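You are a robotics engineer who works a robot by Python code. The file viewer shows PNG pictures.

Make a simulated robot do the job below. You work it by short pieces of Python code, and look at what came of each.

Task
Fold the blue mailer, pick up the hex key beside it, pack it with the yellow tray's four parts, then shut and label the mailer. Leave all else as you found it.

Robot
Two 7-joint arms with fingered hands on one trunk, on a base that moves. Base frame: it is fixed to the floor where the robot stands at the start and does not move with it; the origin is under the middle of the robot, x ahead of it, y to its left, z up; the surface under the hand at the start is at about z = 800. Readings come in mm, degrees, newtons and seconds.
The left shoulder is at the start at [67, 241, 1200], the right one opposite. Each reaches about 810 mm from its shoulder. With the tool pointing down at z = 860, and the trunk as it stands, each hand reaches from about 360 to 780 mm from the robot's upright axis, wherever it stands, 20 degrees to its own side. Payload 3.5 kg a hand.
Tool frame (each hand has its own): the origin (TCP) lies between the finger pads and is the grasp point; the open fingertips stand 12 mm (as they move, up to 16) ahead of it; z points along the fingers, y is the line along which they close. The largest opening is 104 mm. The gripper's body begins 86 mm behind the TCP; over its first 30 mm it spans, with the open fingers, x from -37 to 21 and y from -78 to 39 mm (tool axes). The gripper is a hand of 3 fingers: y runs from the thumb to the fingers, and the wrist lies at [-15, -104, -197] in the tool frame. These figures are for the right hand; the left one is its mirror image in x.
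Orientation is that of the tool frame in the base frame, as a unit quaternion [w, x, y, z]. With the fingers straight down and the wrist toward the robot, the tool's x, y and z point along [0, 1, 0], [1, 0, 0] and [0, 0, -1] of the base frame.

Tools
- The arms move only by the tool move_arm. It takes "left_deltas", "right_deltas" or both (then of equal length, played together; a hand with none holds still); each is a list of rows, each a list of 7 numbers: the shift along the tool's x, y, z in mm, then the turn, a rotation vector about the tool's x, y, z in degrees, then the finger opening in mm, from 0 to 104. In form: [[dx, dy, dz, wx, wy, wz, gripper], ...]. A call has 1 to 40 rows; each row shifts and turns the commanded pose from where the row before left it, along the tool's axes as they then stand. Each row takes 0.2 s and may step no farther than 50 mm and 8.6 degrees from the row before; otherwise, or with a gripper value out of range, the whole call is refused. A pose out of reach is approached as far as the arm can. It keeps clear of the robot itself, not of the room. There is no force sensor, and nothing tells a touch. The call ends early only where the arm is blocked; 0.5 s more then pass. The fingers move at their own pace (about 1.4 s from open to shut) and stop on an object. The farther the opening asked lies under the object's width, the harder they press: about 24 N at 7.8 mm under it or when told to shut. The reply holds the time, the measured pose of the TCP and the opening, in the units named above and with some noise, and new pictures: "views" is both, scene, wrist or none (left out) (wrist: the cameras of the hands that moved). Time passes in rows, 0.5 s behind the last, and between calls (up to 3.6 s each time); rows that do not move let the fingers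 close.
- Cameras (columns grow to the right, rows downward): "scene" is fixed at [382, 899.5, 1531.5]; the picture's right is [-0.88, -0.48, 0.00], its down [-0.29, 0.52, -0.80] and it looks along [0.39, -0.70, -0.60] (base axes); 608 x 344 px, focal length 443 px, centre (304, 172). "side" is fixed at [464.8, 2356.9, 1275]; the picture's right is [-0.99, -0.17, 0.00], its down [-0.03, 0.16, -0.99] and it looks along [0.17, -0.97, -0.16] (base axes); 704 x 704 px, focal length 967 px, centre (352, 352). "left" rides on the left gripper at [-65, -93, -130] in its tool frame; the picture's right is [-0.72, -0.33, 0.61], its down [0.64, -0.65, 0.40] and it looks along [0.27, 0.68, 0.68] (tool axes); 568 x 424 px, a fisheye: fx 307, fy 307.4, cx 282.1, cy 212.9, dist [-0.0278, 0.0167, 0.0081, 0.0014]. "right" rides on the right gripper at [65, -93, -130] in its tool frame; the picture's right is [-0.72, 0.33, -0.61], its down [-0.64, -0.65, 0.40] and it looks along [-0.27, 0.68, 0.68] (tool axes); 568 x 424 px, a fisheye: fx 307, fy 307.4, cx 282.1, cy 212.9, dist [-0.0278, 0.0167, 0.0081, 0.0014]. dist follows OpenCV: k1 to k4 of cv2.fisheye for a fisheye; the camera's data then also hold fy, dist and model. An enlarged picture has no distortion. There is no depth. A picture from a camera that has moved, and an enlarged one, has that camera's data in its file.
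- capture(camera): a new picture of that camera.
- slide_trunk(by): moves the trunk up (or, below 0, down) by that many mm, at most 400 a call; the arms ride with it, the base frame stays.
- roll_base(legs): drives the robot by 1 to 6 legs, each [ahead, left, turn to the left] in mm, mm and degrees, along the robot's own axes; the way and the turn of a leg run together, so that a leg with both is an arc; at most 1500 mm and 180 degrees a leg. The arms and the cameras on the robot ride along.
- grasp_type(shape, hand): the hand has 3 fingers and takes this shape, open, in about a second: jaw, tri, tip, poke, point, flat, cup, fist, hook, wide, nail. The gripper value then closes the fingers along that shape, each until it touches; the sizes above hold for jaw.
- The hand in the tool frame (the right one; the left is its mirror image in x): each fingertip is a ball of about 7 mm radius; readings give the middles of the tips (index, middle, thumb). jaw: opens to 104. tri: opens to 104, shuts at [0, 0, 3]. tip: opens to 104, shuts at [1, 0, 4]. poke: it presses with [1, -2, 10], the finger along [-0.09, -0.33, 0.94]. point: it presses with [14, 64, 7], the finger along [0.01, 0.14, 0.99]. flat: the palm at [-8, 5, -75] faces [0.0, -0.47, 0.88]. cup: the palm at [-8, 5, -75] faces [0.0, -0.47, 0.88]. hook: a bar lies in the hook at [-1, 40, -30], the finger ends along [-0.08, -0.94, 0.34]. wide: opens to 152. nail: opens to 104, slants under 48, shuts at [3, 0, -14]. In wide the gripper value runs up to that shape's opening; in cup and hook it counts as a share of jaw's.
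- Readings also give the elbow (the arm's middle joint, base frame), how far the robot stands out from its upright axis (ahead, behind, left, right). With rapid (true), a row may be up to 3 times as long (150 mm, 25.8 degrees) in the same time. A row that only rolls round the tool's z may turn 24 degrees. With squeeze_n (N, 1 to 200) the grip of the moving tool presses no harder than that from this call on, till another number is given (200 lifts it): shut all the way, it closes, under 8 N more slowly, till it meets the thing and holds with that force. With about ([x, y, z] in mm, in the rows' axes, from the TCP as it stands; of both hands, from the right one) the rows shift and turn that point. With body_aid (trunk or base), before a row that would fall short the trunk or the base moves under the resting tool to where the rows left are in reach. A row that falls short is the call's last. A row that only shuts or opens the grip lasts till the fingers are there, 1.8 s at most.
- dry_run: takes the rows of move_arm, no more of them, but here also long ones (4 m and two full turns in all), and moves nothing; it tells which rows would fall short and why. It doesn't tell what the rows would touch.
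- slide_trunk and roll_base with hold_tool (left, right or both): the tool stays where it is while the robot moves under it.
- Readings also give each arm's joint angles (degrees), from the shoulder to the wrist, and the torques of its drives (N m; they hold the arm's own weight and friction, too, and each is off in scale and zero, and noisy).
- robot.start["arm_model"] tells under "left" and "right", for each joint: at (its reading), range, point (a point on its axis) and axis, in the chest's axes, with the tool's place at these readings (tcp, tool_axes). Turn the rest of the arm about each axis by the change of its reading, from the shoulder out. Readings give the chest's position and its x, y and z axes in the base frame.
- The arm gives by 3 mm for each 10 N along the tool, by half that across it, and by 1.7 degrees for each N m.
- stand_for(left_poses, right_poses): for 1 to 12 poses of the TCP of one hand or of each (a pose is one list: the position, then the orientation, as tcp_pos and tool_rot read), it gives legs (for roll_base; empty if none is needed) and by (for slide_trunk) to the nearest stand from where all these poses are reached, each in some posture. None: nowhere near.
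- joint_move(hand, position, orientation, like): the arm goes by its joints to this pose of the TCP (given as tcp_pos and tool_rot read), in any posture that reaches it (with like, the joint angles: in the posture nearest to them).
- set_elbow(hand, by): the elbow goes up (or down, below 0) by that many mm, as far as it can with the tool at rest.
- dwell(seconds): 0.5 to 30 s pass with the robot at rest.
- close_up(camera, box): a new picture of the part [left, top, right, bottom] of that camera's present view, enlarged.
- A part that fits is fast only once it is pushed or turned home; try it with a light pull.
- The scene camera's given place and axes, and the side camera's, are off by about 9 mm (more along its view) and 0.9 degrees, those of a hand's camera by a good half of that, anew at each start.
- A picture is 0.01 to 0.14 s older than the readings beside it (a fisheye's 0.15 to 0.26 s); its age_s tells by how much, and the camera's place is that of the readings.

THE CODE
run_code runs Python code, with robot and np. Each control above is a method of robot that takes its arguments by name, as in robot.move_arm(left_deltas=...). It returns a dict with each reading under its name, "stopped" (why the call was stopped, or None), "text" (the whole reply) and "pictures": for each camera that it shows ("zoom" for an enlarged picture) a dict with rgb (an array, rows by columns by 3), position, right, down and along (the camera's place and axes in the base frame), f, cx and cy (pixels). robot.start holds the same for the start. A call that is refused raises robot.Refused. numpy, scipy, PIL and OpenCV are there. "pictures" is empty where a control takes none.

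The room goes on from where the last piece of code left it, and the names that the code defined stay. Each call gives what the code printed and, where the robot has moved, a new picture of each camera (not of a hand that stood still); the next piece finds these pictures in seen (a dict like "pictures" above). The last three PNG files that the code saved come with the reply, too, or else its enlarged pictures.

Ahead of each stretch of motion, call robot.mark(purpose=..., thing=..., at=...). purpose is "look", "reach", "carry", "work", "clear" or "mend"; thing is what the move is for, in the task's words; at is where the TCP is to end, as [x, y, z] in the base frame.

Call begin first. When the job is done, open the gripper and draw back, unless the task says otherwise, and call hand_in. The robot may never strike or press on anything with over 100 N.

Request:
begin()

```text
The code runs in /workdir/runs/start0.
t: 0.0
left_tcp_pos: [461.3, 362.7, 1009.7]
left_tool_rot: [0.0, 0.707, 0.707, 0.0]
left_width: 103.5
left_shape: jaw
left_fingertips: [[-5.8, 57.8, 2.9], [11.0, 59.0, 3.9], [0.5, -58.5, 2.0]]
left_joint angles: [27.9, 53.3, 1.3, 124.6, 51.2, -96.0, 26.6]
left_joint torques: [10.01, 8.42, 3.16, 2.05, -0.2, 0.8, 0.13]
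left_elbow: [156.0, 483.1, 1040.5]
right_tcp_pos: [462.5, -97.2, 960.2]
right_tool_rot: [0.0, 0.708, 0.707, -0.001]
right_width: 103.4
right_shape: jaw
right_fingertips: [[6.3, 57.6, 3.0], [-11.4, 58.5, 3.8], [-0.4, -58.9, 2.3]]
right_joint angles: [39.4, 9.1, -34.9, 124.6, 5.1, -115.2, 37.8]
right_joint torques: [9.08, -0.21, 2.46, 2.34, -0.24, 0.51, 0.23]
right_elbow: [245.8, -272.3, 958.5]
trunk travel left (down, up): [-297.0, 457.0]
robot x, y, heading: [0.0, -2.1, -0.0]
stands out: [538.0, 240.0, 560.0, 341.0]
chest position: [46.2, -1.4, 1202.7]
chest axes: [[0.9916, 0.0, -0.1297], [0.0, 1.0, 0.0], [0.1297, 0.0, 0.9916]]
at 0 s; pictures: scene, right, left, side
```

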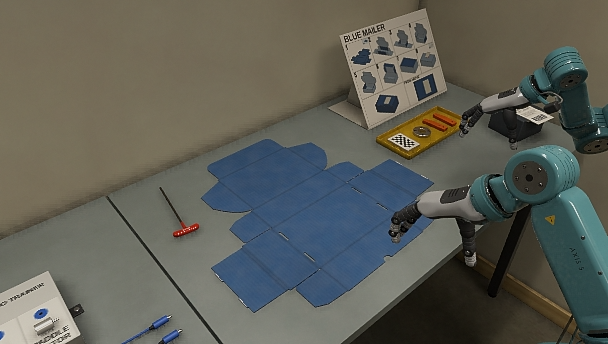

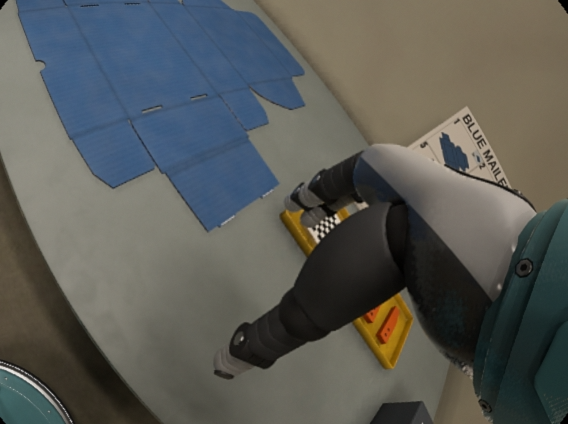

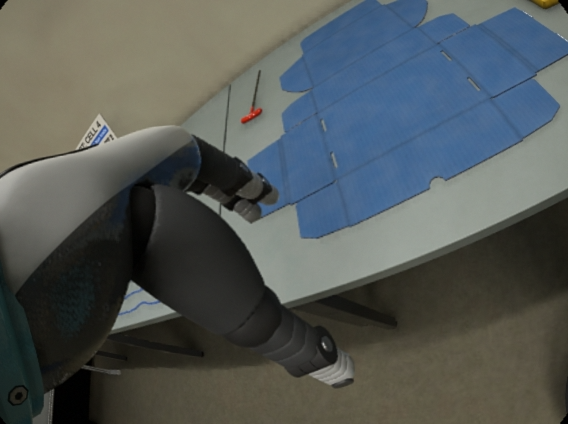

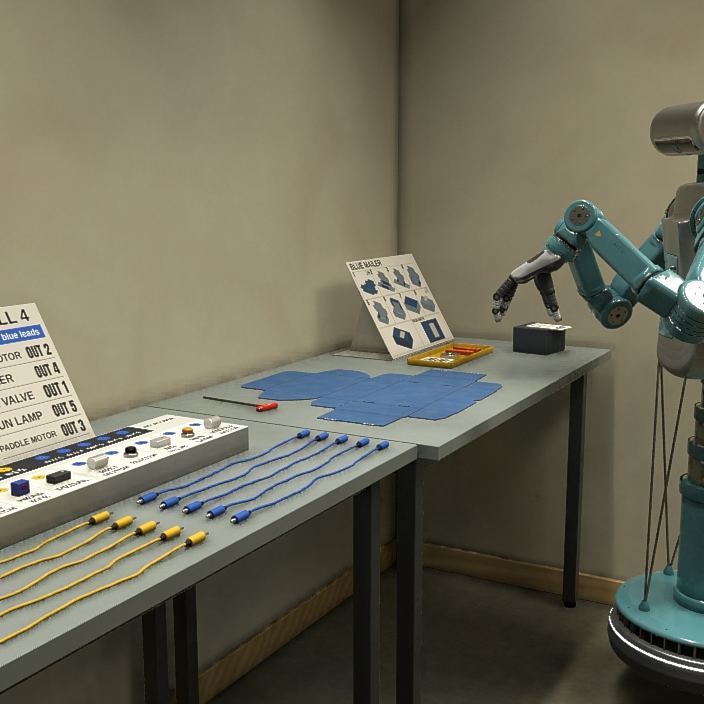

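```python
import cv2, json
from PIL import Image
print(robot.start.keys())
print(json.dumps(robot.start['arm_model'],default=lambda o: np.asarray(o).tolist()))
def save(pic,name,scale=1):
    im=Image.fromarray(np.asarray(pic['rgb']).astype(np.uint8))
    if scale!=1: im=im.resize((int(im.width*scale),int(im.height*scale)),Image.LANCZOS)
    im.save(name)
r=robot.close_up(camera='scene',box=[335,5,455,135]); z_card=r['pictures']['zoom']; save(z_card,'card.png'); print(z_card['rgb'].shape, r['text'])
r=robot.close_up(camera='side',box=[340,245,460,365]); z_card2=r['pictures']['zoom']; save(z_card2,'card2.png')
r=robot.close_up(camera='scene',box=[370,90,490,170]); z_tray=r['pictures']['zoom']; save(z_tray,'tray.png')
```

```text
dict_keys(['stopped', 'text', 't', 'left_tcp_pos', 'left_tool_rot', 'left_width', 'left_shape', 'left_fingertips', 'left_joint angles', 'left_joint torques', 'left_elbow', 'right_tcp_pos', 'right_tool_rot', 'right_width', 'right_shape', 'right_fingertips', 'right_joint angles', 'right_joint torques', 'right_elbow', 'trunk travel left (down, up)', 'robot x, y, heading', 'stands out', 'chest position', 'chest axes', 'pictures', 'arm_model'])
{"left": {"at": [27.88, 53.34, 1.29, 124.61, 51.21, -96.0, 26.55], "range": [[-66.0, 170.0], [-23.0, 147.0], [-147.0, 147.0], [2.0, 144.0], [-164.0, 164.0], [-115.0, 115.0], [-172.0, 172.0]], "point": [[20.0, 173.5, 0.0], [20.0, 240.5, 0.0], [45.3, 313.1, -47.7], [129.4, 482.9, -145.3], [200.3, 462.4, -87.7], [306.6, 378.3, 44.4], [345.2, 378.3, 5.1]], "axis": [[0.0, -1.0, 0.0], [0.8839, 0.0, 0.4677], [-0.2792, -0.8022, 0.5277], [0.395, -0.5969, -0.6984], [-0.5618, 0.4446, -0.6977], [-0.3192, -0.8945, -0.313], [-0.7003, 0.0001, 0.7138]], "slides": [false, false, false, false, false, false, false], "tcp": [435.8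, 363.2, -137.7], "tool_axes": [[0.0001, 1.0, 0.0], [0.9916, -0.0001, 0.1297], [0.1297, 0.0, -0.9916]]}, "right": {"at": [39.45, 9.15, -34.88, 124.59, 5.1, -115.16, 37.8], "range": [[-66.0, 170.0], [-23.0, 147.0], [-147.0, 147.0], [2.0, 144.0], [-164.0, 164.0], [-115.0, 115.0], [-172.0, 172.0]], "point": [[20.0, -173.5, 0.0], [20.0, -240.5, 0.0], [76.8, -254.9, -69.0], [229.1, -272.3, -217.0], [274.1, -217.4, -156.0], [314.4, -112.3, -3.8], [352.9, -112.3, -43.1]], "axis": [[0.0, -1.0, 0.0], [-0.7722, 0.0, -0.6354], [0.6273, -0.159, -0.7624], [0.3587, -0.81, 0.464], [0.2129, 0.555, 0.8042], [0.438, -0.7899, 0.4292], [0.7, 0.0001, -0.7142]], "slides": [false, false, false, false, false, false, false], "tcp": [443.5, -97.2, -185.9], "tool_axes": [[-0.0004, 1.0, -0.0003], [0.9916, 0.0004, 0.1292], [0.1292, -0.0002, -0.9916]]}}
(344, 608, 3) 2.65 times; it has an f, cx and cy of its own
at 0 s; pictures: card.png, card2.png, tray.png
```

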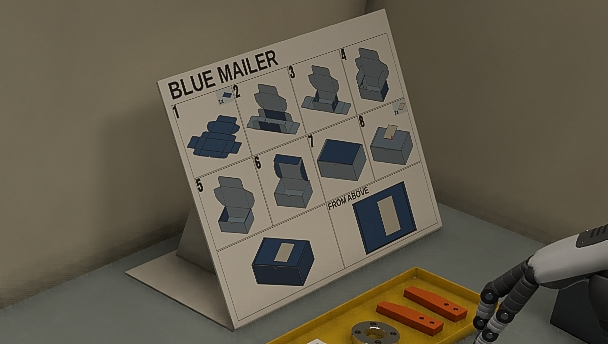

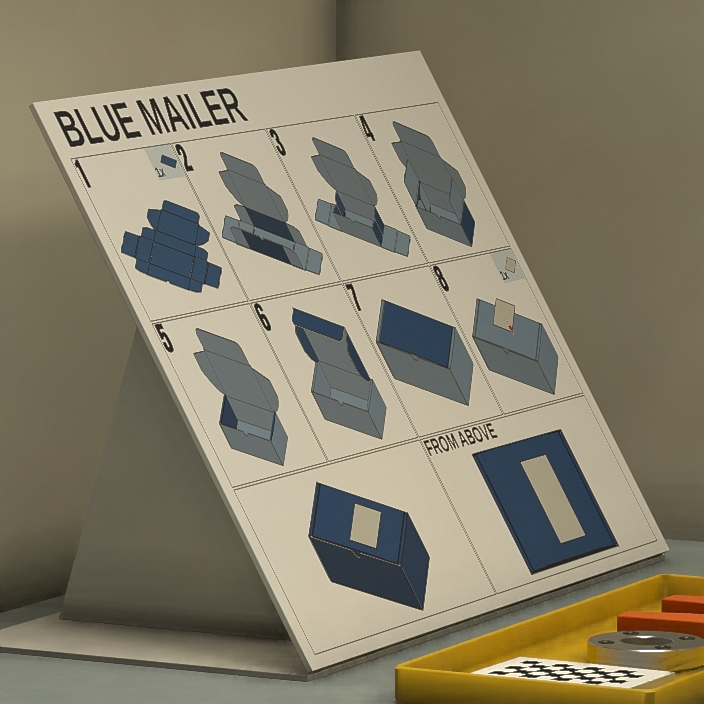

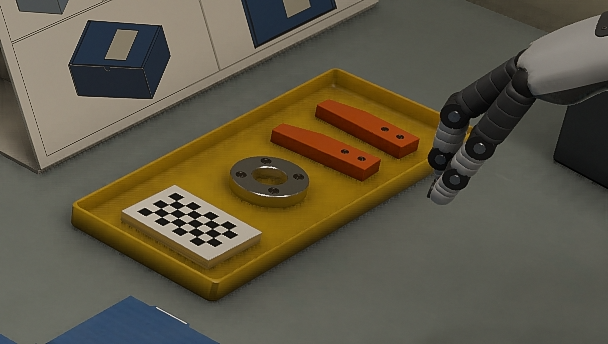

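```python
def cu(cam,box,name=None,scale=1):
    r=robot.close_up(camera=cam,box=box); p=r['pictures']['zoom']
    if name: save(p,name,scale)
    return p
a=cu('scene',[345,20,402,65],'c1.png',2)
b=cu('scene',[375,14,432,62],'c2.png',2)
c=cu('scene',[350,55,440,120],'c3.png',2)
```

```text
at 0 s; pictures: c1.png, c2.png, c3.png
```

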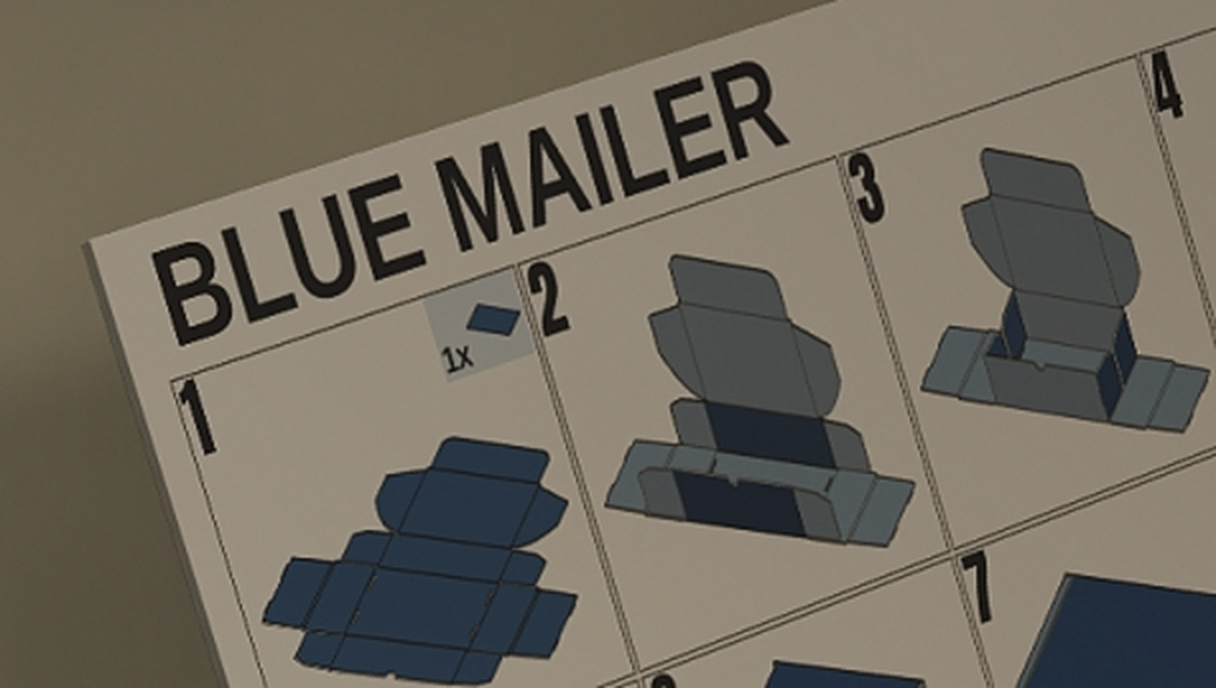

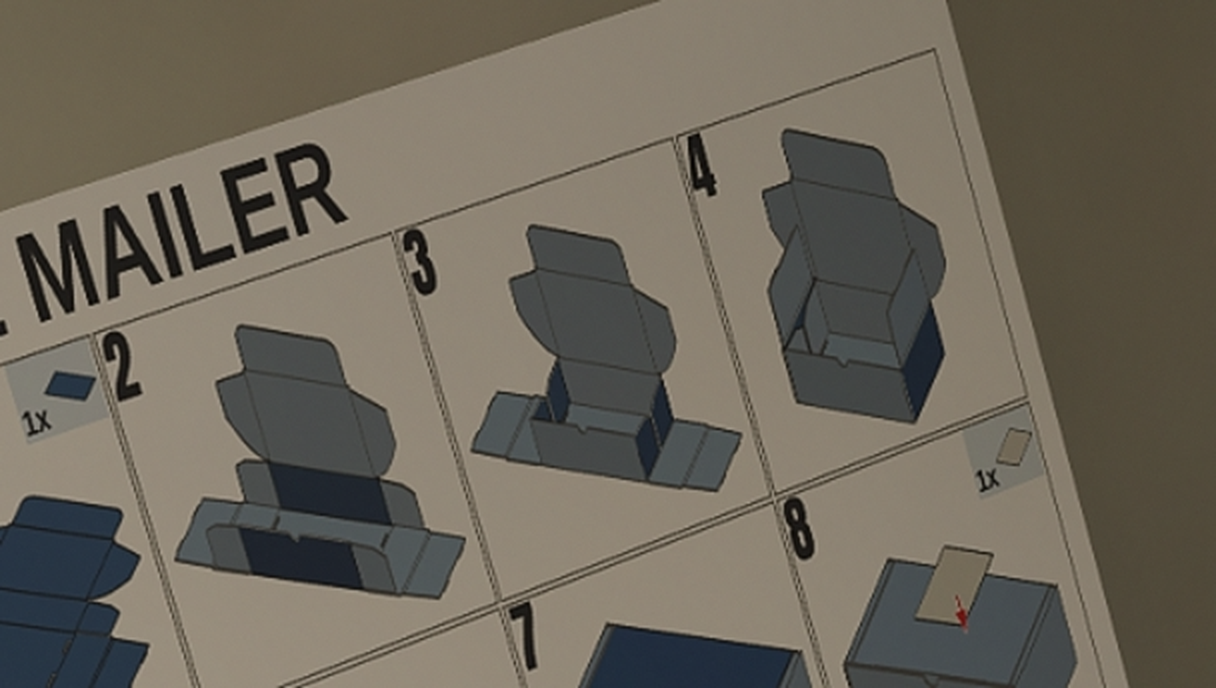

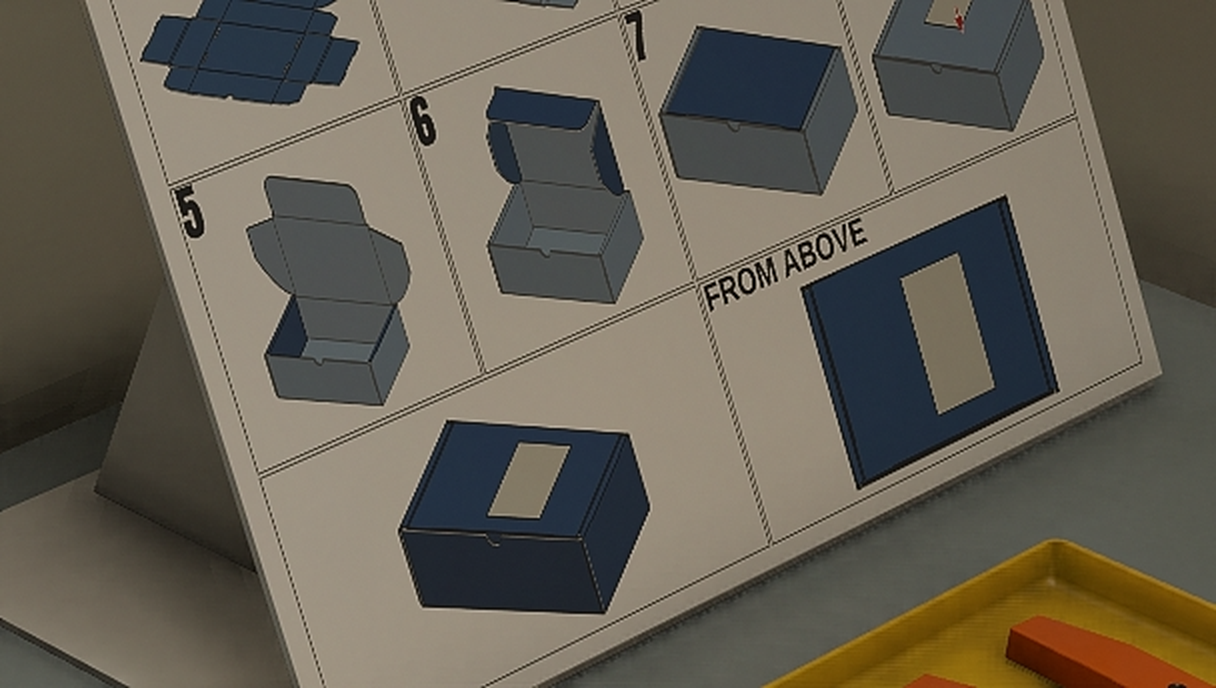

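```python
a=cu('scene',[190,130,450,320],'m1.png',2)
b=cu('scene',[480,80,580,150],'m2.png',2)
c=cu('side',[490,300,600,380],'m3.png',1.5)
for k,p in robot.start['pictures'].items():
    print(k,{kk:(np.round(v,4).tolist() if not isinstance(v,str) else v) for kk,v in p.items() if kk!='rgb'})
print({kk:(np.round(v,4).tolist() if not isinstance(v,str) else v) for kk,v in a.items() if kk!='rgb'})
```

```text
scene {'position': [382.0, 899.5, 1531.5], 'right': [-0.8762, -0.4819, 0.0], 'down': [-0.2881, 0.5238, -0.8016], 'along': [0.3863, -0.7024, -0.5978], 'f': 442.7, 'cx': 304.0, 'cy': 172.0, 'age_s': 0.05}
right {'position': [369.8, -31.9, 1091.5], 'right': [0.3272, -0.72, 0.612], 'down': [-0.6528, -0.6405, -0.4045], 'along': [0.6832, -0.2672, -0.6796], 'f': 307.0, 'cx': 282.1, 'cy': 212.9, 'fy': 307.4, 'dist': [-0.0278, 0.0167, 0.0081, 0.0014], 'model': 'fisheye', 'age_s': 0.209}
left {'position': [368.1, 298.8, 1141.5], 'right': [-0.3269, -0.7186, -0.6138], 'down': [-0.6517, 0.6419, -0.4042], 'along': [0.6845, 0.2678, -0.6781], 'f': 307.0, 'cx': 282.1, 'cy': 212.9, 'fy': 307.4, 'dist': [-0.0278, 0.0167, 0.0081, 0.0014], 'model': 'fisheye', 'age_s': 0.195}
side {'position': [464.8, 2356.9, 1275.0], 'right': [-0.9854, -0.1701, 0.0], 'down': [-0.0279, 0.1616, -0.9865], 'along': [0.1678, -0.9721, -0.1639], 'f': 967.1, 'cx': 352.0, 'cy': 352.0, 'age_s': 0.037}
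{'position': [382.0, 899.5, 1531.5], 'right': [-0.8762, -0.4819, 0.0], 'down': [-0.2881, 0.5238, -0.8016], 'along': [0.3863, -0.7024, -0.5978], 'f': 801.6, 'cx': 275.0, 'cy': 76.0, 'age_s': 0.05}
at 0 s; pictures: m1.png, m2.png, m3.png
```

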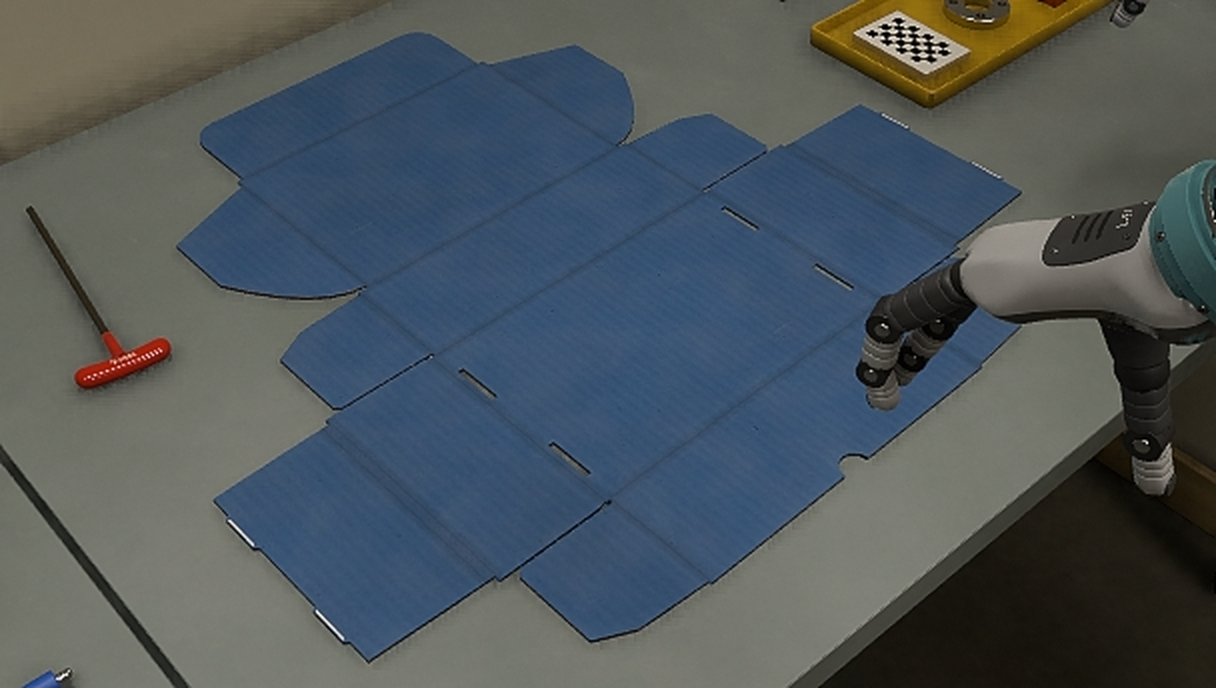

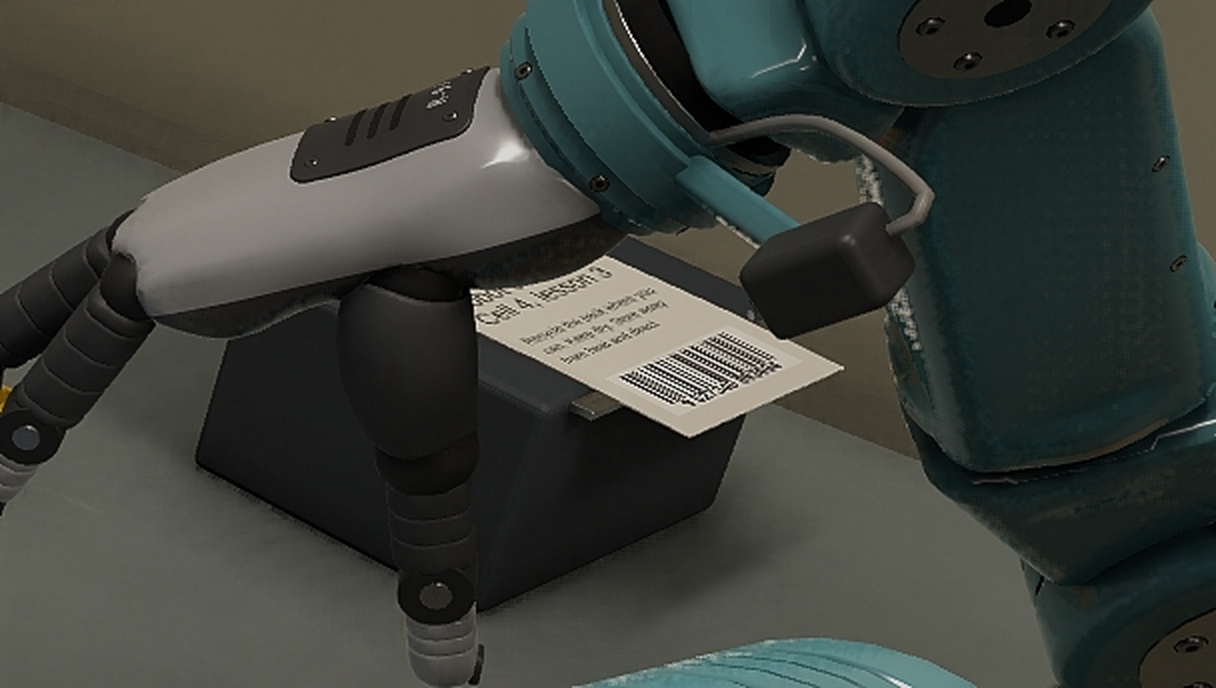

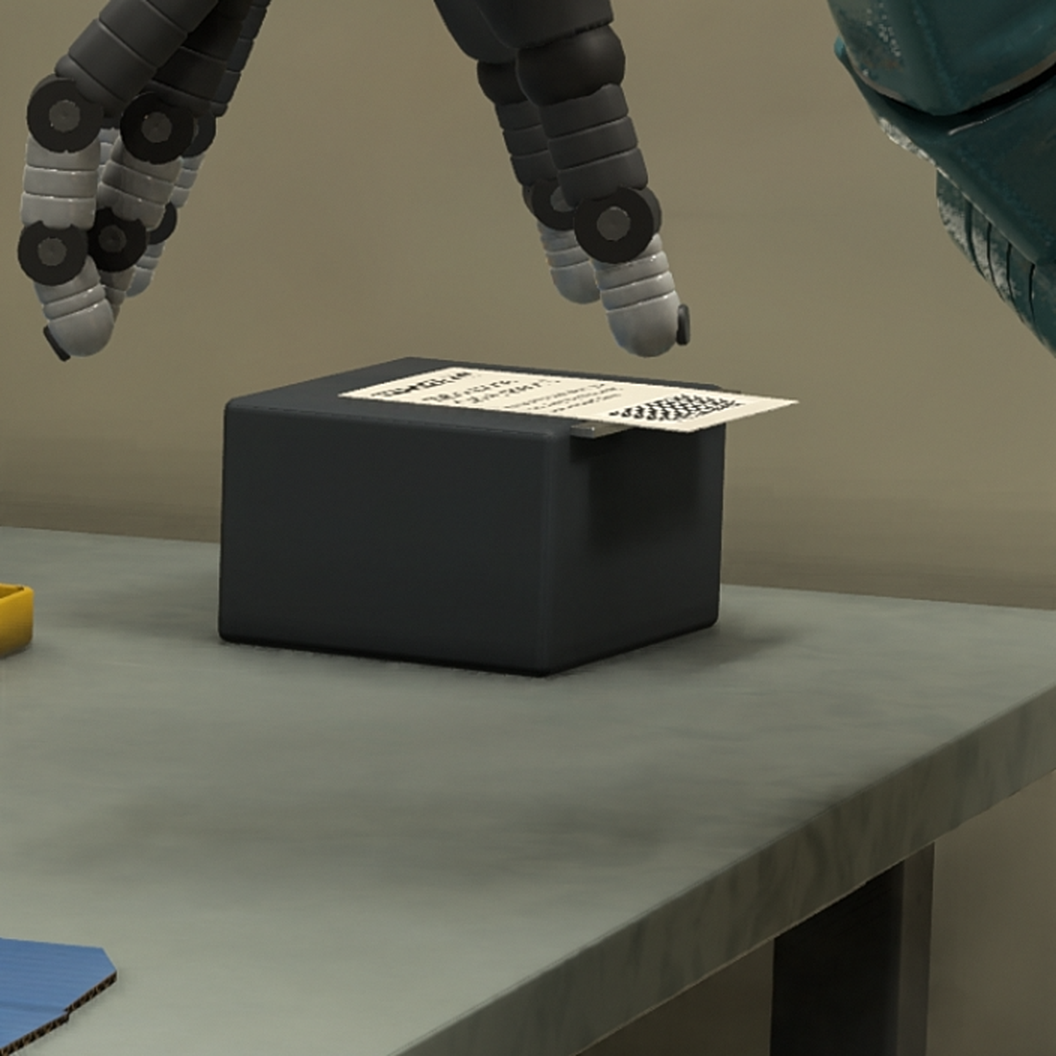

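```python
from scipy.spatial.transform import Rotation as Rot
from scipy.optimize import least_squares
def camR(p): return np.array([p['right'],p['down'],p['along']],float)
def proj(p,X):
    X=np.atleast_2d(np.asarray(X,float)); c=(X-np.asarray(p['position']))@camR(p).T
    if p.get('model')=='fisheye':
        r=np.hypot(c[:,0],c[:,1]); th=np.arctan2(r,c[:,2]); k=p['dist']
        td=th*(1+k[0]*th**2+k[1]*th**4+k[2]*th**6+k[3]*th**8)
        s=td/np.maximum(r,1e-9)
        return np.c_[p['f']*c[:,0]*s+p['cx'],p['fy']*c[:,1]*s+p['cy']]
    return np.c_[p['f']*c[:,0]/c[:,2]+p['cx'],p.get('fy',p['f'])*c[:,1]/c[:,2]+p['cy']]
def ray(p,uv):
    u,v=uv
    x=(u-p['cx'])/p['f']; y=(v-p['cy'])/p.get('fy',p['f'])
    if p.get('model')=='fisheye':
        td=np.hypot(x,y); th=td; k=p['dist']
        for i in range(30): th=td/(1+k[0]*th**2+k[1]*th**4+k[2]*th**6+k[3]*th**8)
        d=np.array([x/max(td,1e-9)*np.sin(th),y/max(td,1e-9)*np.sin(th),np.cos(th)])
    else: d=np.array([x,y,1.]); d/=np.linalg.norm(d)
    return d@camR(p)
def hit(p,uv,z=800):
    d=ray(p,uv); o=np.asarray(p['position'],float); return o+d*(z-o[2])/d[2]
def tri(obs):
    A=np.zeros((3,3)); b=np.zeros(3)
    for p,uv in obs:
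        d=ray(p,uv); M=np.eye(3)-np.outer(d,d); A+=M; b+=M@np.asarray(p['position'],float)
    X=np.linalg.solve(A,b)
    return X,[np.linalg.norm(np.cross(ray(p,uv),X-np.asarray(p['position']))) for p,uv in obs]
def topview(p,x0,x1,y0,y1,z=800,s=1.5,grid=50):
    # image: up = +x, left = +y
    H=int((x1-x0)*s); W=int((y1-y0)*s)
    yy,xx=np.meshgrid(y1-(np.arange(W)+.5)/s,x1-(np.arange(H)+.5)/s)
    uv=proj(p,np.c_[xx.ravel(),yy.ravel(),np.full(xx.size,z)]).astype(np.float32)-0.5
    im=cv2.remap(np.asarray(p['rgb']).astype(np.uint8),uv[:,0].reshape(H,W),uv[:,1].reshape(H,W),cv2.INTER_CUBIC)
    im=np.clip(im.astype(float)*1.4,0,255).astype(np.uint8)
    if grid:
        for x in range(int(np.ceil(x0/grid))*grid,int(x1),grid):
            r=int((x1-x)*s); cv2.line(im,(0,r),(12,r),(255,255,0),1); cv2.putText(im,str(x),(14,r+4),0,0.4,(255,255,0),1)
            for y in range(int(np.ceil(y0/grid))*grid,int(y1),grid):
                cv2.drawMarker(im,(int((y1-y)*s),r),(255,255,0),cv2.MARKER_CROSS,5,1)
        for y in range(int(np.ceil(y0/grid))*grid,int(y1),grid):
            cc=int((y1-y)*s); cv2.putText(im,str(y),(cc-12,12),0,0.4,(255,255,0),1)
    return im
S0=robot.start['pictures']
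big=cu('scene',[150,90,470,330])
for n,p in (('t1',big),('t2',S0['left']),('t3',S0['right'])):
    Image.fromarray(topview(p,350,950,-300,550,s=1.4)).save(n+'.png')
```

```text
at 0 s; pictures: t1.png, t2.png, t3.png
```

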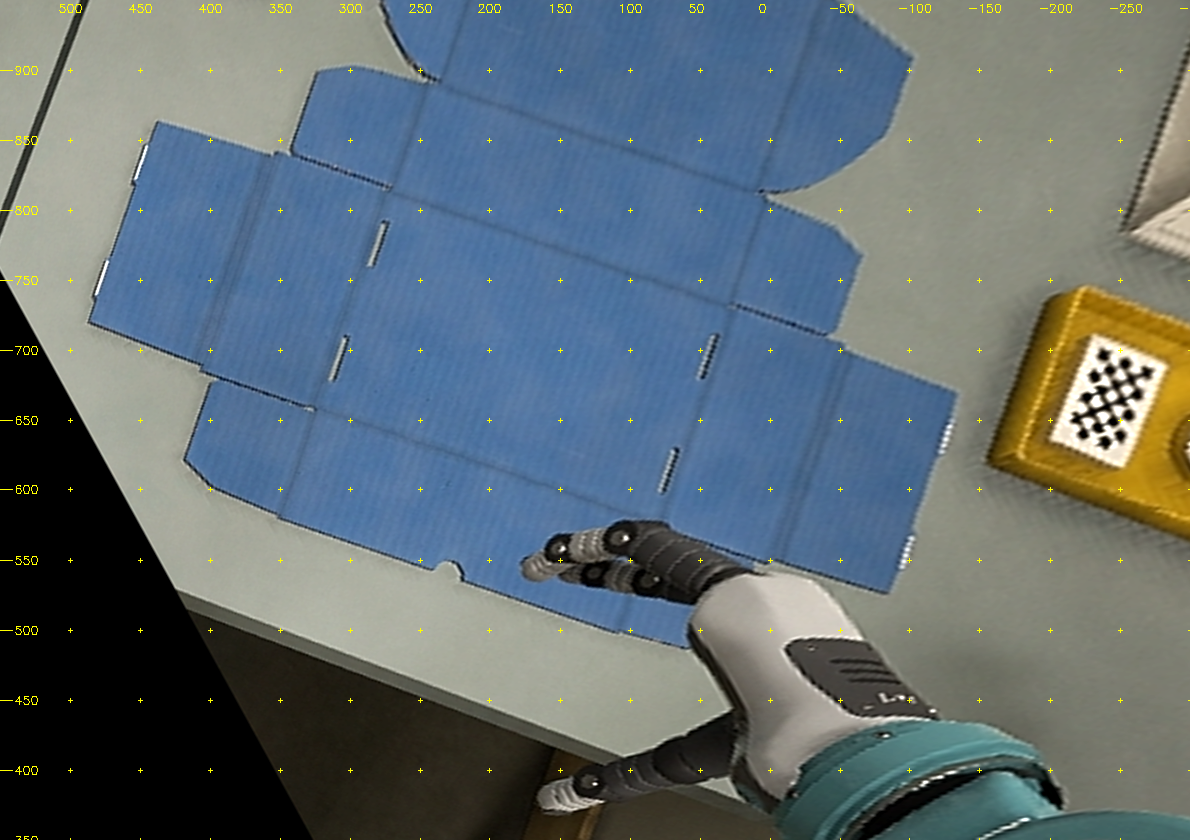

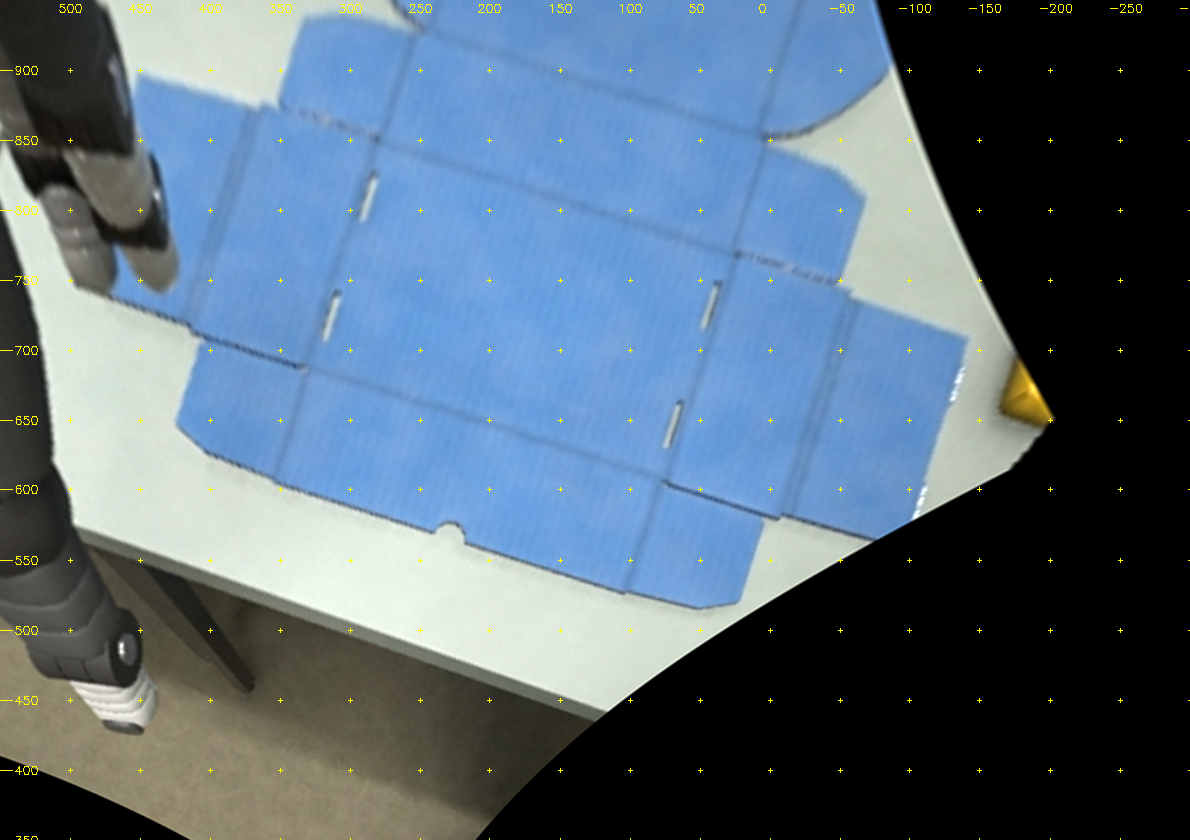

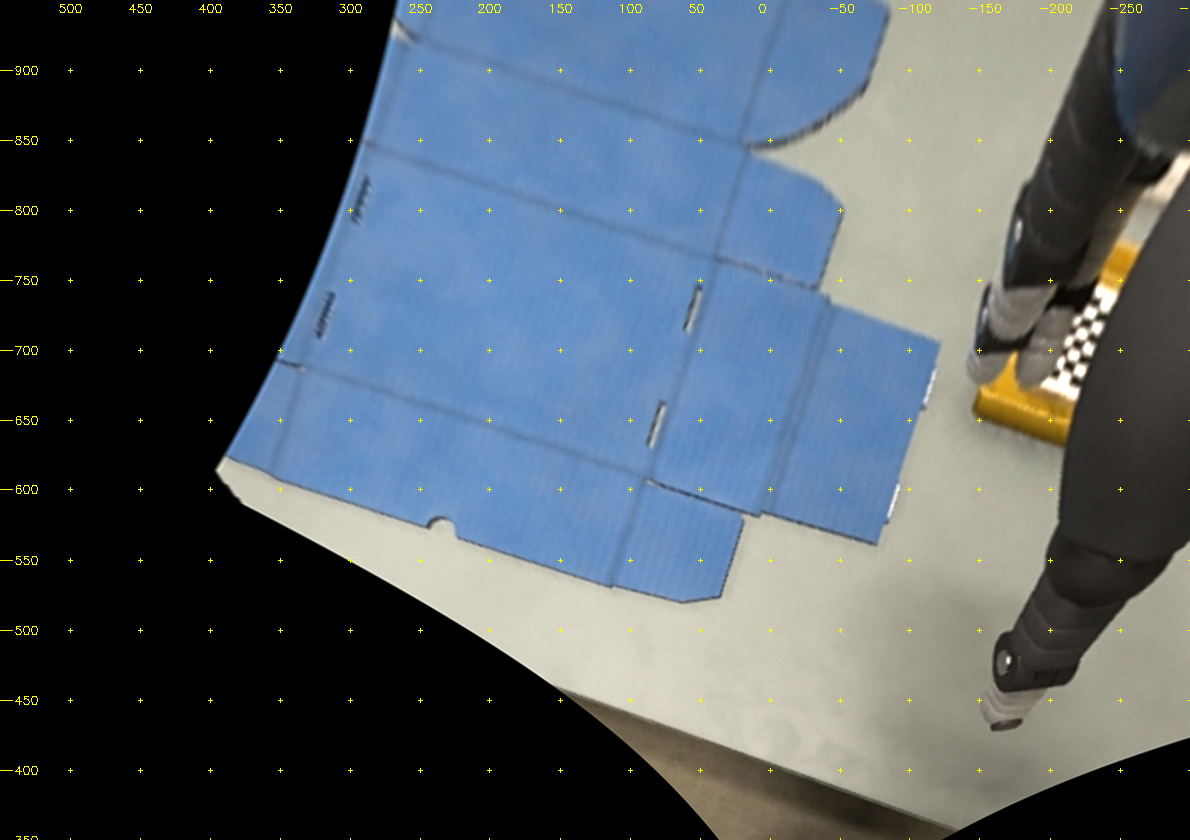

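```python
s1=cu('side',[300,340,420,460],'s1.png',1.6)
s2=cu('side',[395,330,515,450],'s2.png',1.6)
s3=cu('side',[195,330,315,450],'s3.png',1.6)
```

```text
at 0 s; pictures: s1.png, s2.png, s3.png
```

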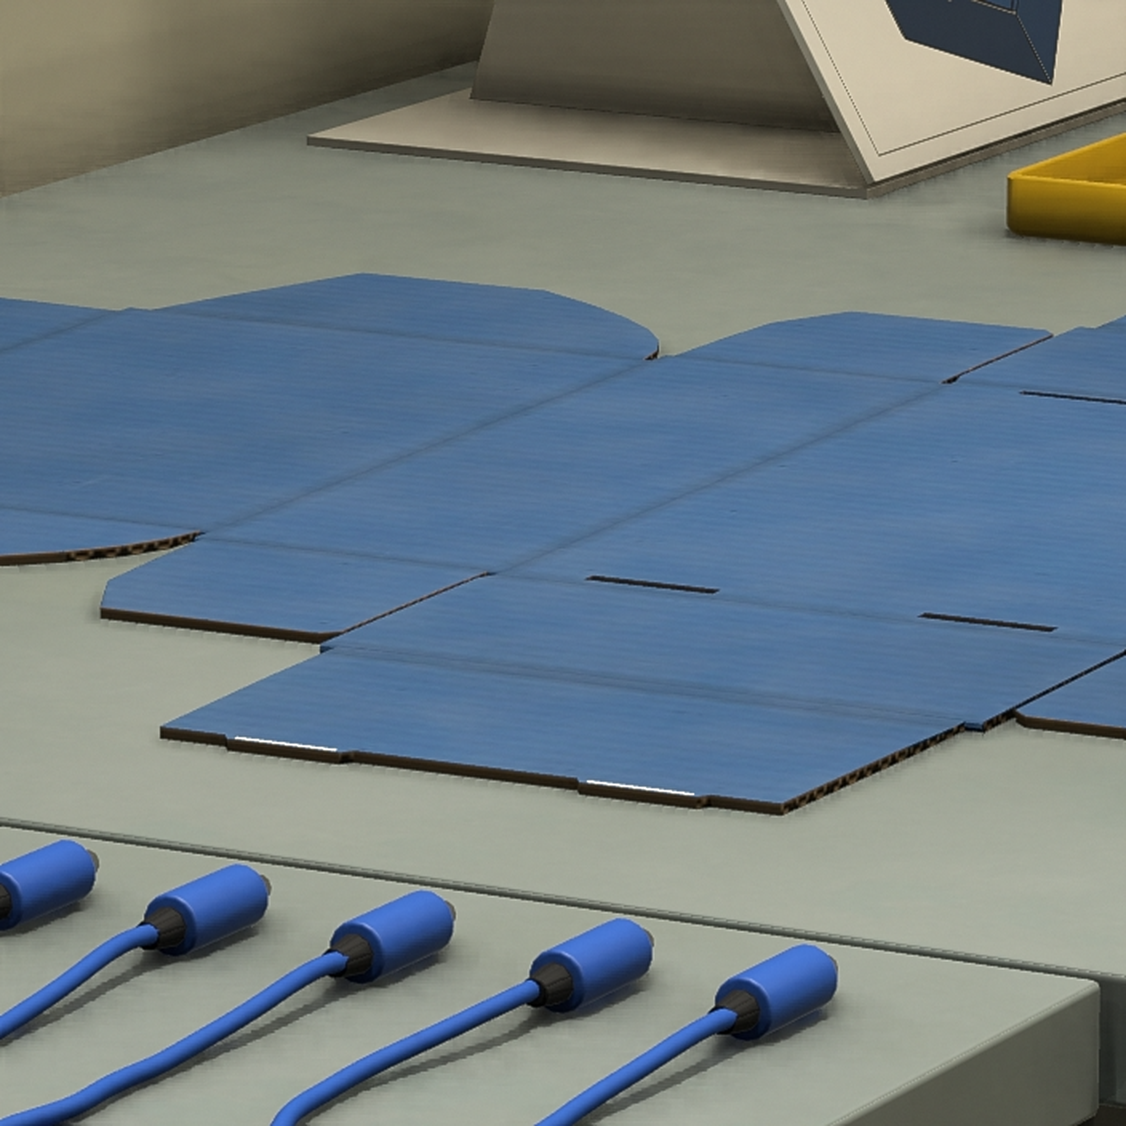

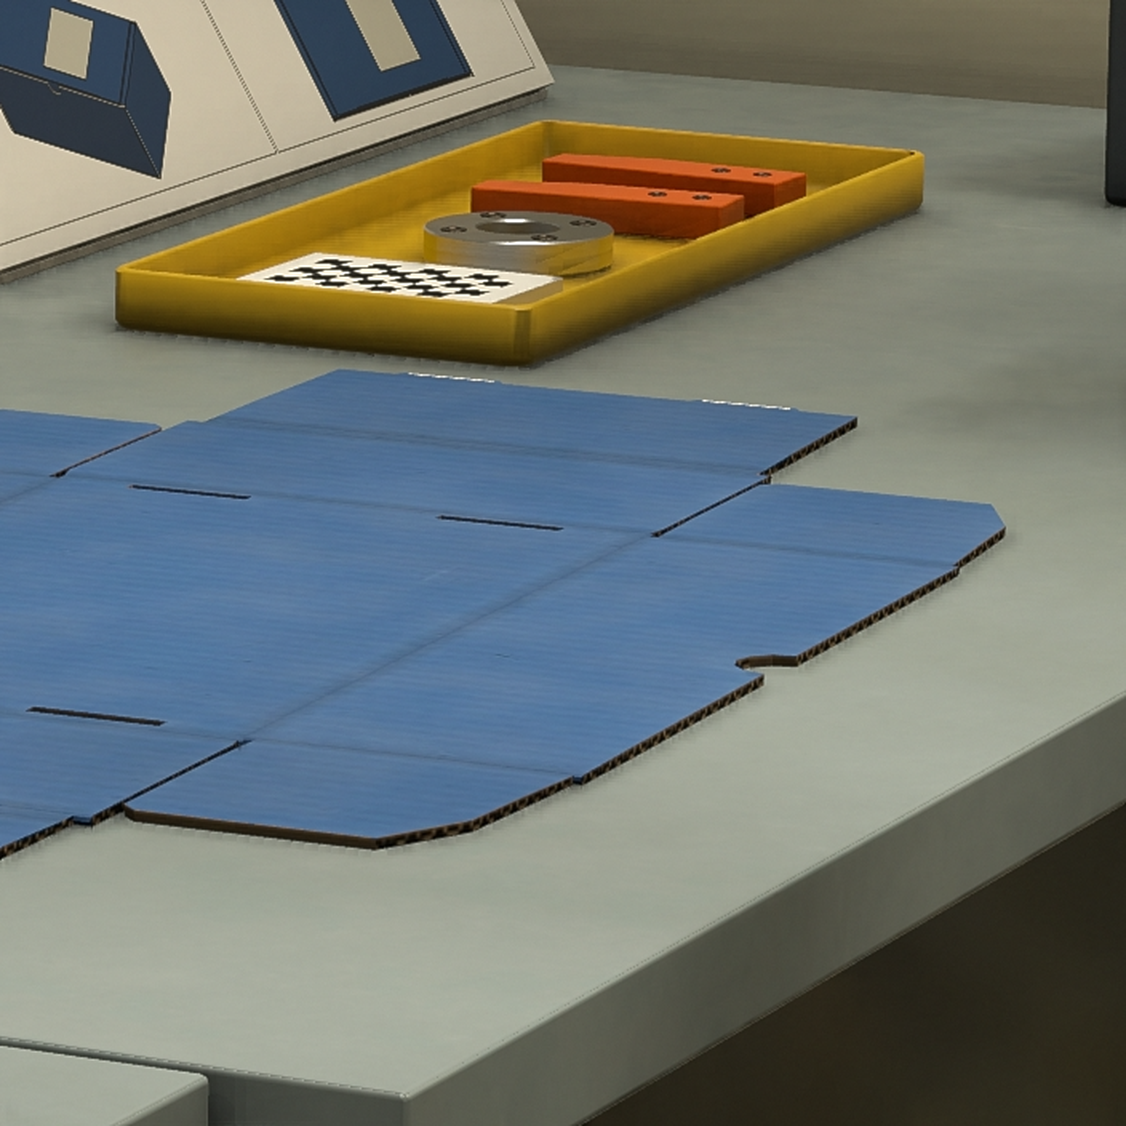

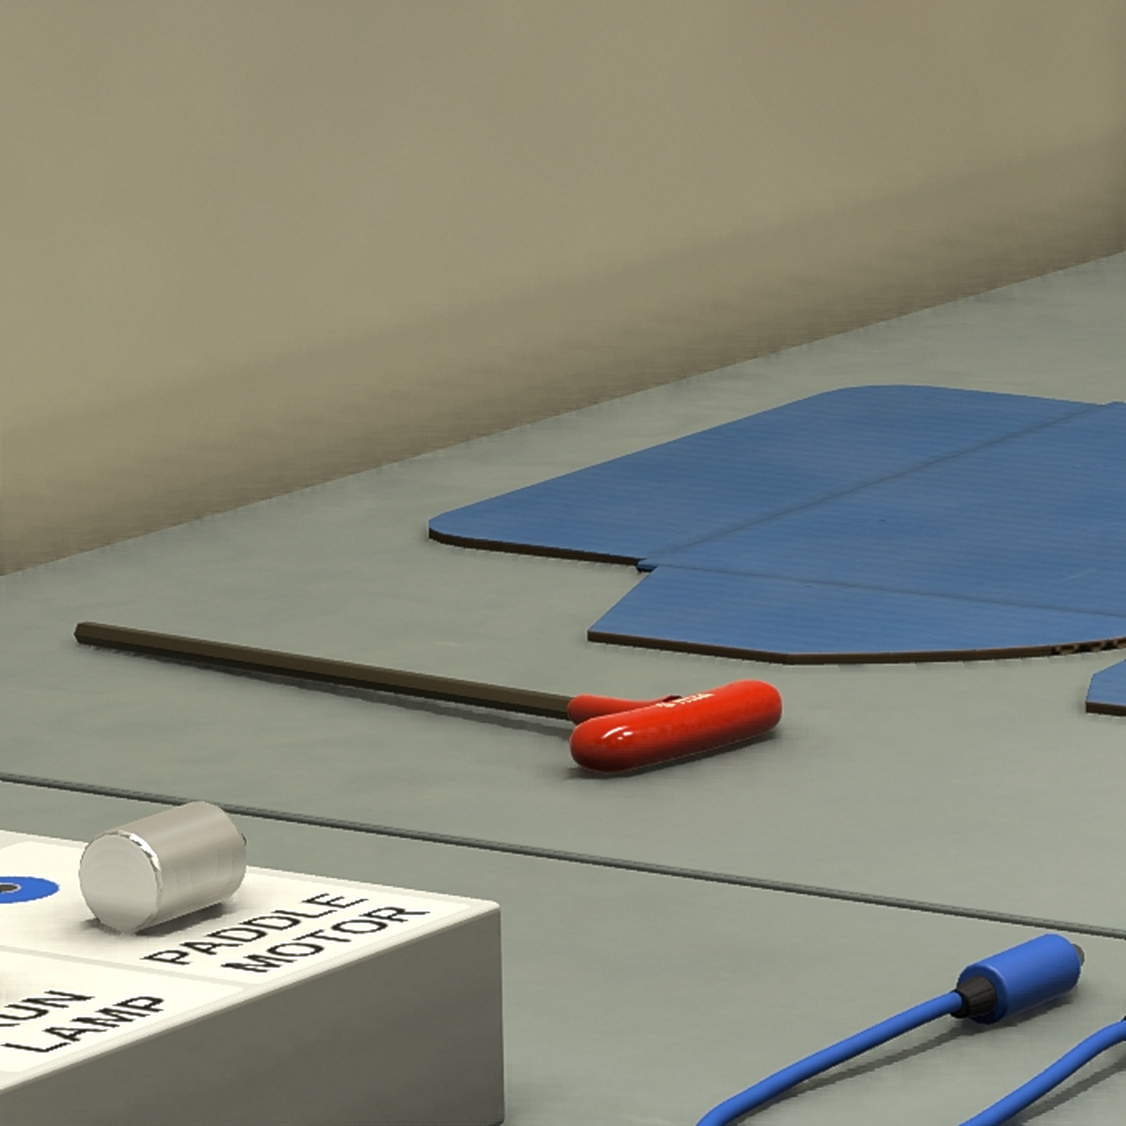

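```python
hl=cu('left',[240,0,568,245],'hl.png',2)
hr=cu('right',[10,0,320,235],'hr.png',2)
print({kk:(np.round(v,4).tolist() if not isinstance(v,str) else v) for kk,v in hl.items() if kk!='rgb'})
```

```text
{'position': [368.1, 298.8, 1141.5], 'right': [-0.3269, -0.7186, -0.6138], 'down': [-0.6517, 0.6419, -0.4042], 'along': [0.6845, 0.2678, -0.6781], 'f': 245.7, 'cx': 41.0, 'cy': 526.6, 'age_s': 0.195}
at 0 s; pictures: hl.png, hr.png
```

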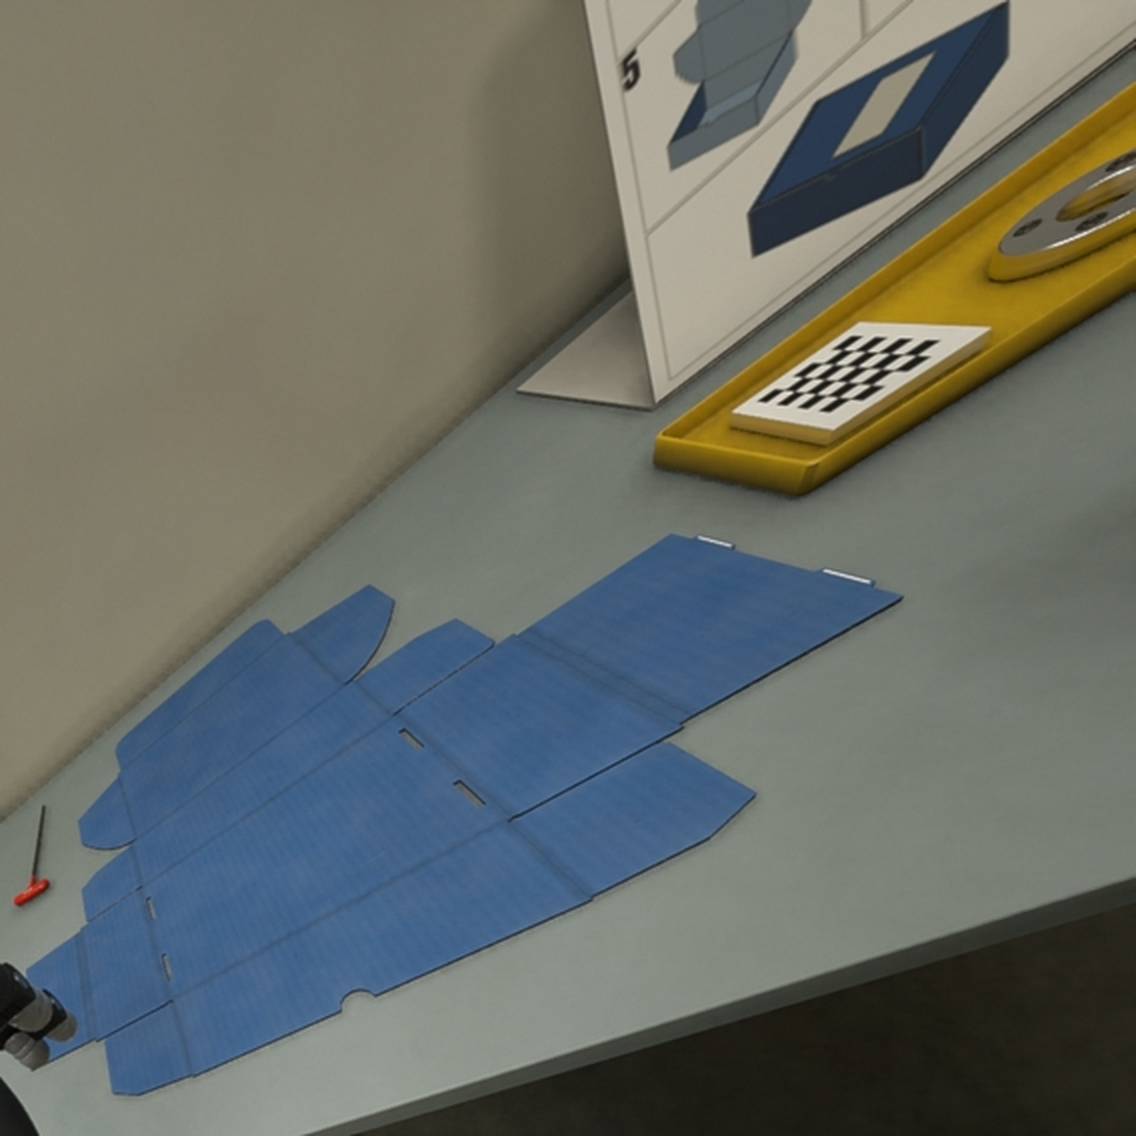

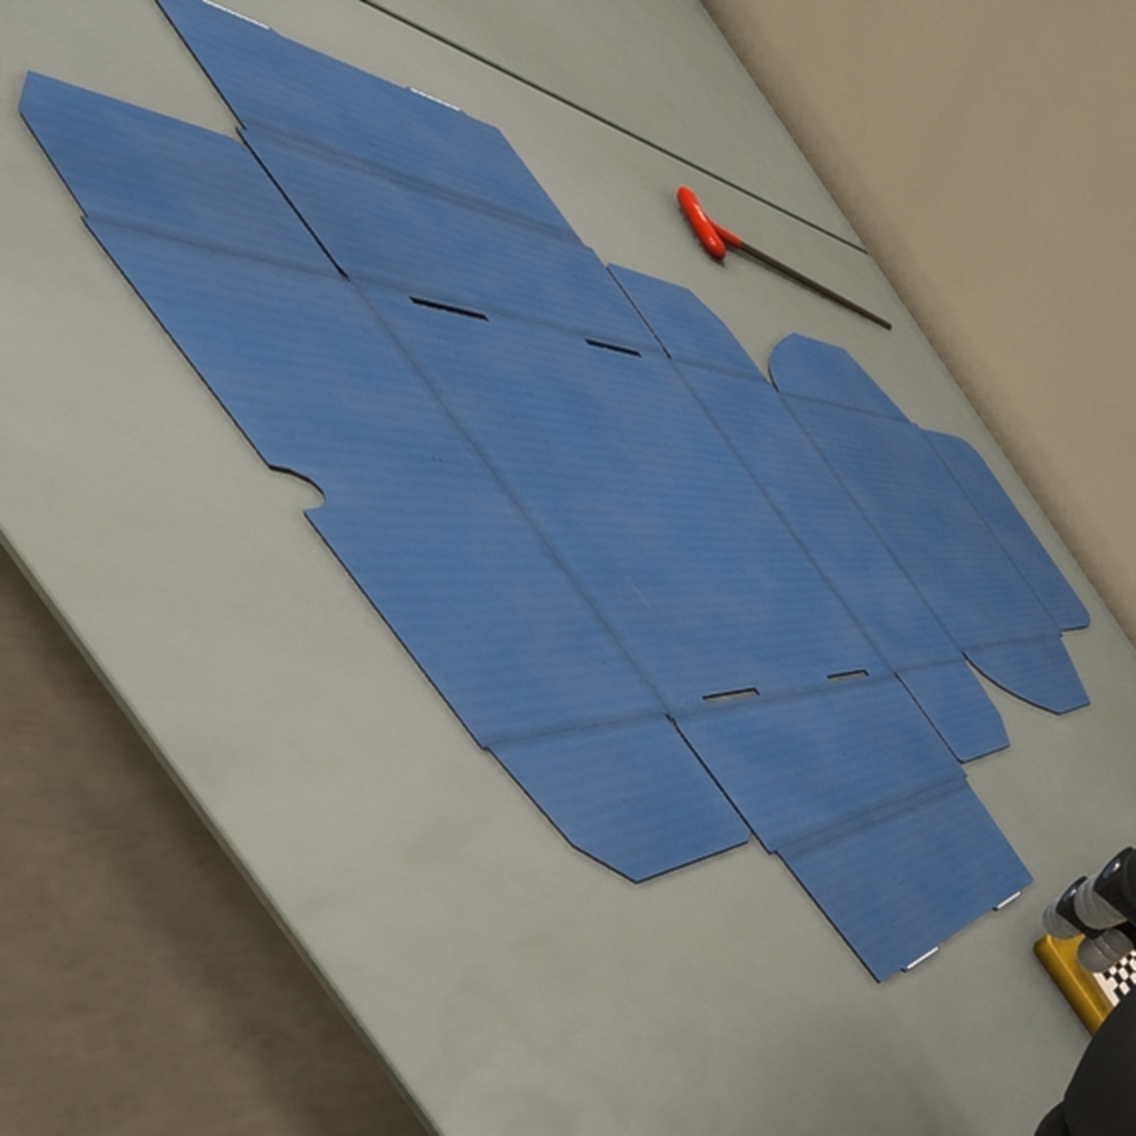

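```python
def q2R(q): return Rot.from_quat([q[1],q[2],q[3],q[0]]).as_matrix()
def R2q(R):
    q=Rot.from_matrix(R).as_quat(); return [q[3],q[0],q[1],q[2]]
def tips(r,h):
    return np.array(r[h+'_tcp_pos'])+np.array(r[h+'_fingertips'])@q2R(r[h+'_tool_rot']).T
TL=tips(robot.start,'left'); TR=tips(robot.start,'right'); print(TL,TR)
def over(p,pts,name,scale=2,rad=7,gain=1.4):
    im=np.asarray(p['rgb']).astype(float)*gain
    im=cv2.resize(np.clip(im,0,255).astype(np.uint8),None,fx=scale,fy=scale,interpolation=cv2.INTER_CUBIC)
    for X in np.atleast_2d(pts):
        uv=proj(p,X)[0]*scale; d=(X-np.array(p['position']))@np.array(p['along'])
        if np.all(np.abs(uv)<1e4): cv2.circle(im,tuple(np.round(uv).astype(int)),max(2,int(rad*p['f']*scale/d)),(0,255,0),1)
    Image.fromarray(im).save(name); return im
f1=cu('scene',[380,180,490,275]); over(f1,np.r_[TL,TR],'f1.png')
f2=cu('scene',[440,85,550,155]); over(f2,np.r_[TL,TR],'f2.png')
f3=cu('side',[475,225,595,345]); over(f3,np.r_[TL,TR],'f3.png',1.6)
```

```text
[[ 519.1  356.9 1006.8]
 [ 520.3  373.7 1005.8]
 [ 402.8  363.2 1007.7]] [[ 520.10453994  -90.98572071  957.10973935]
 [ 520.97840665 -108.68808827  956.33350508]
 [ 403.59629952  -97.51993819  957.98376229]]
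at 0 s; pictures: f1.png, f2.png, f3.png
```

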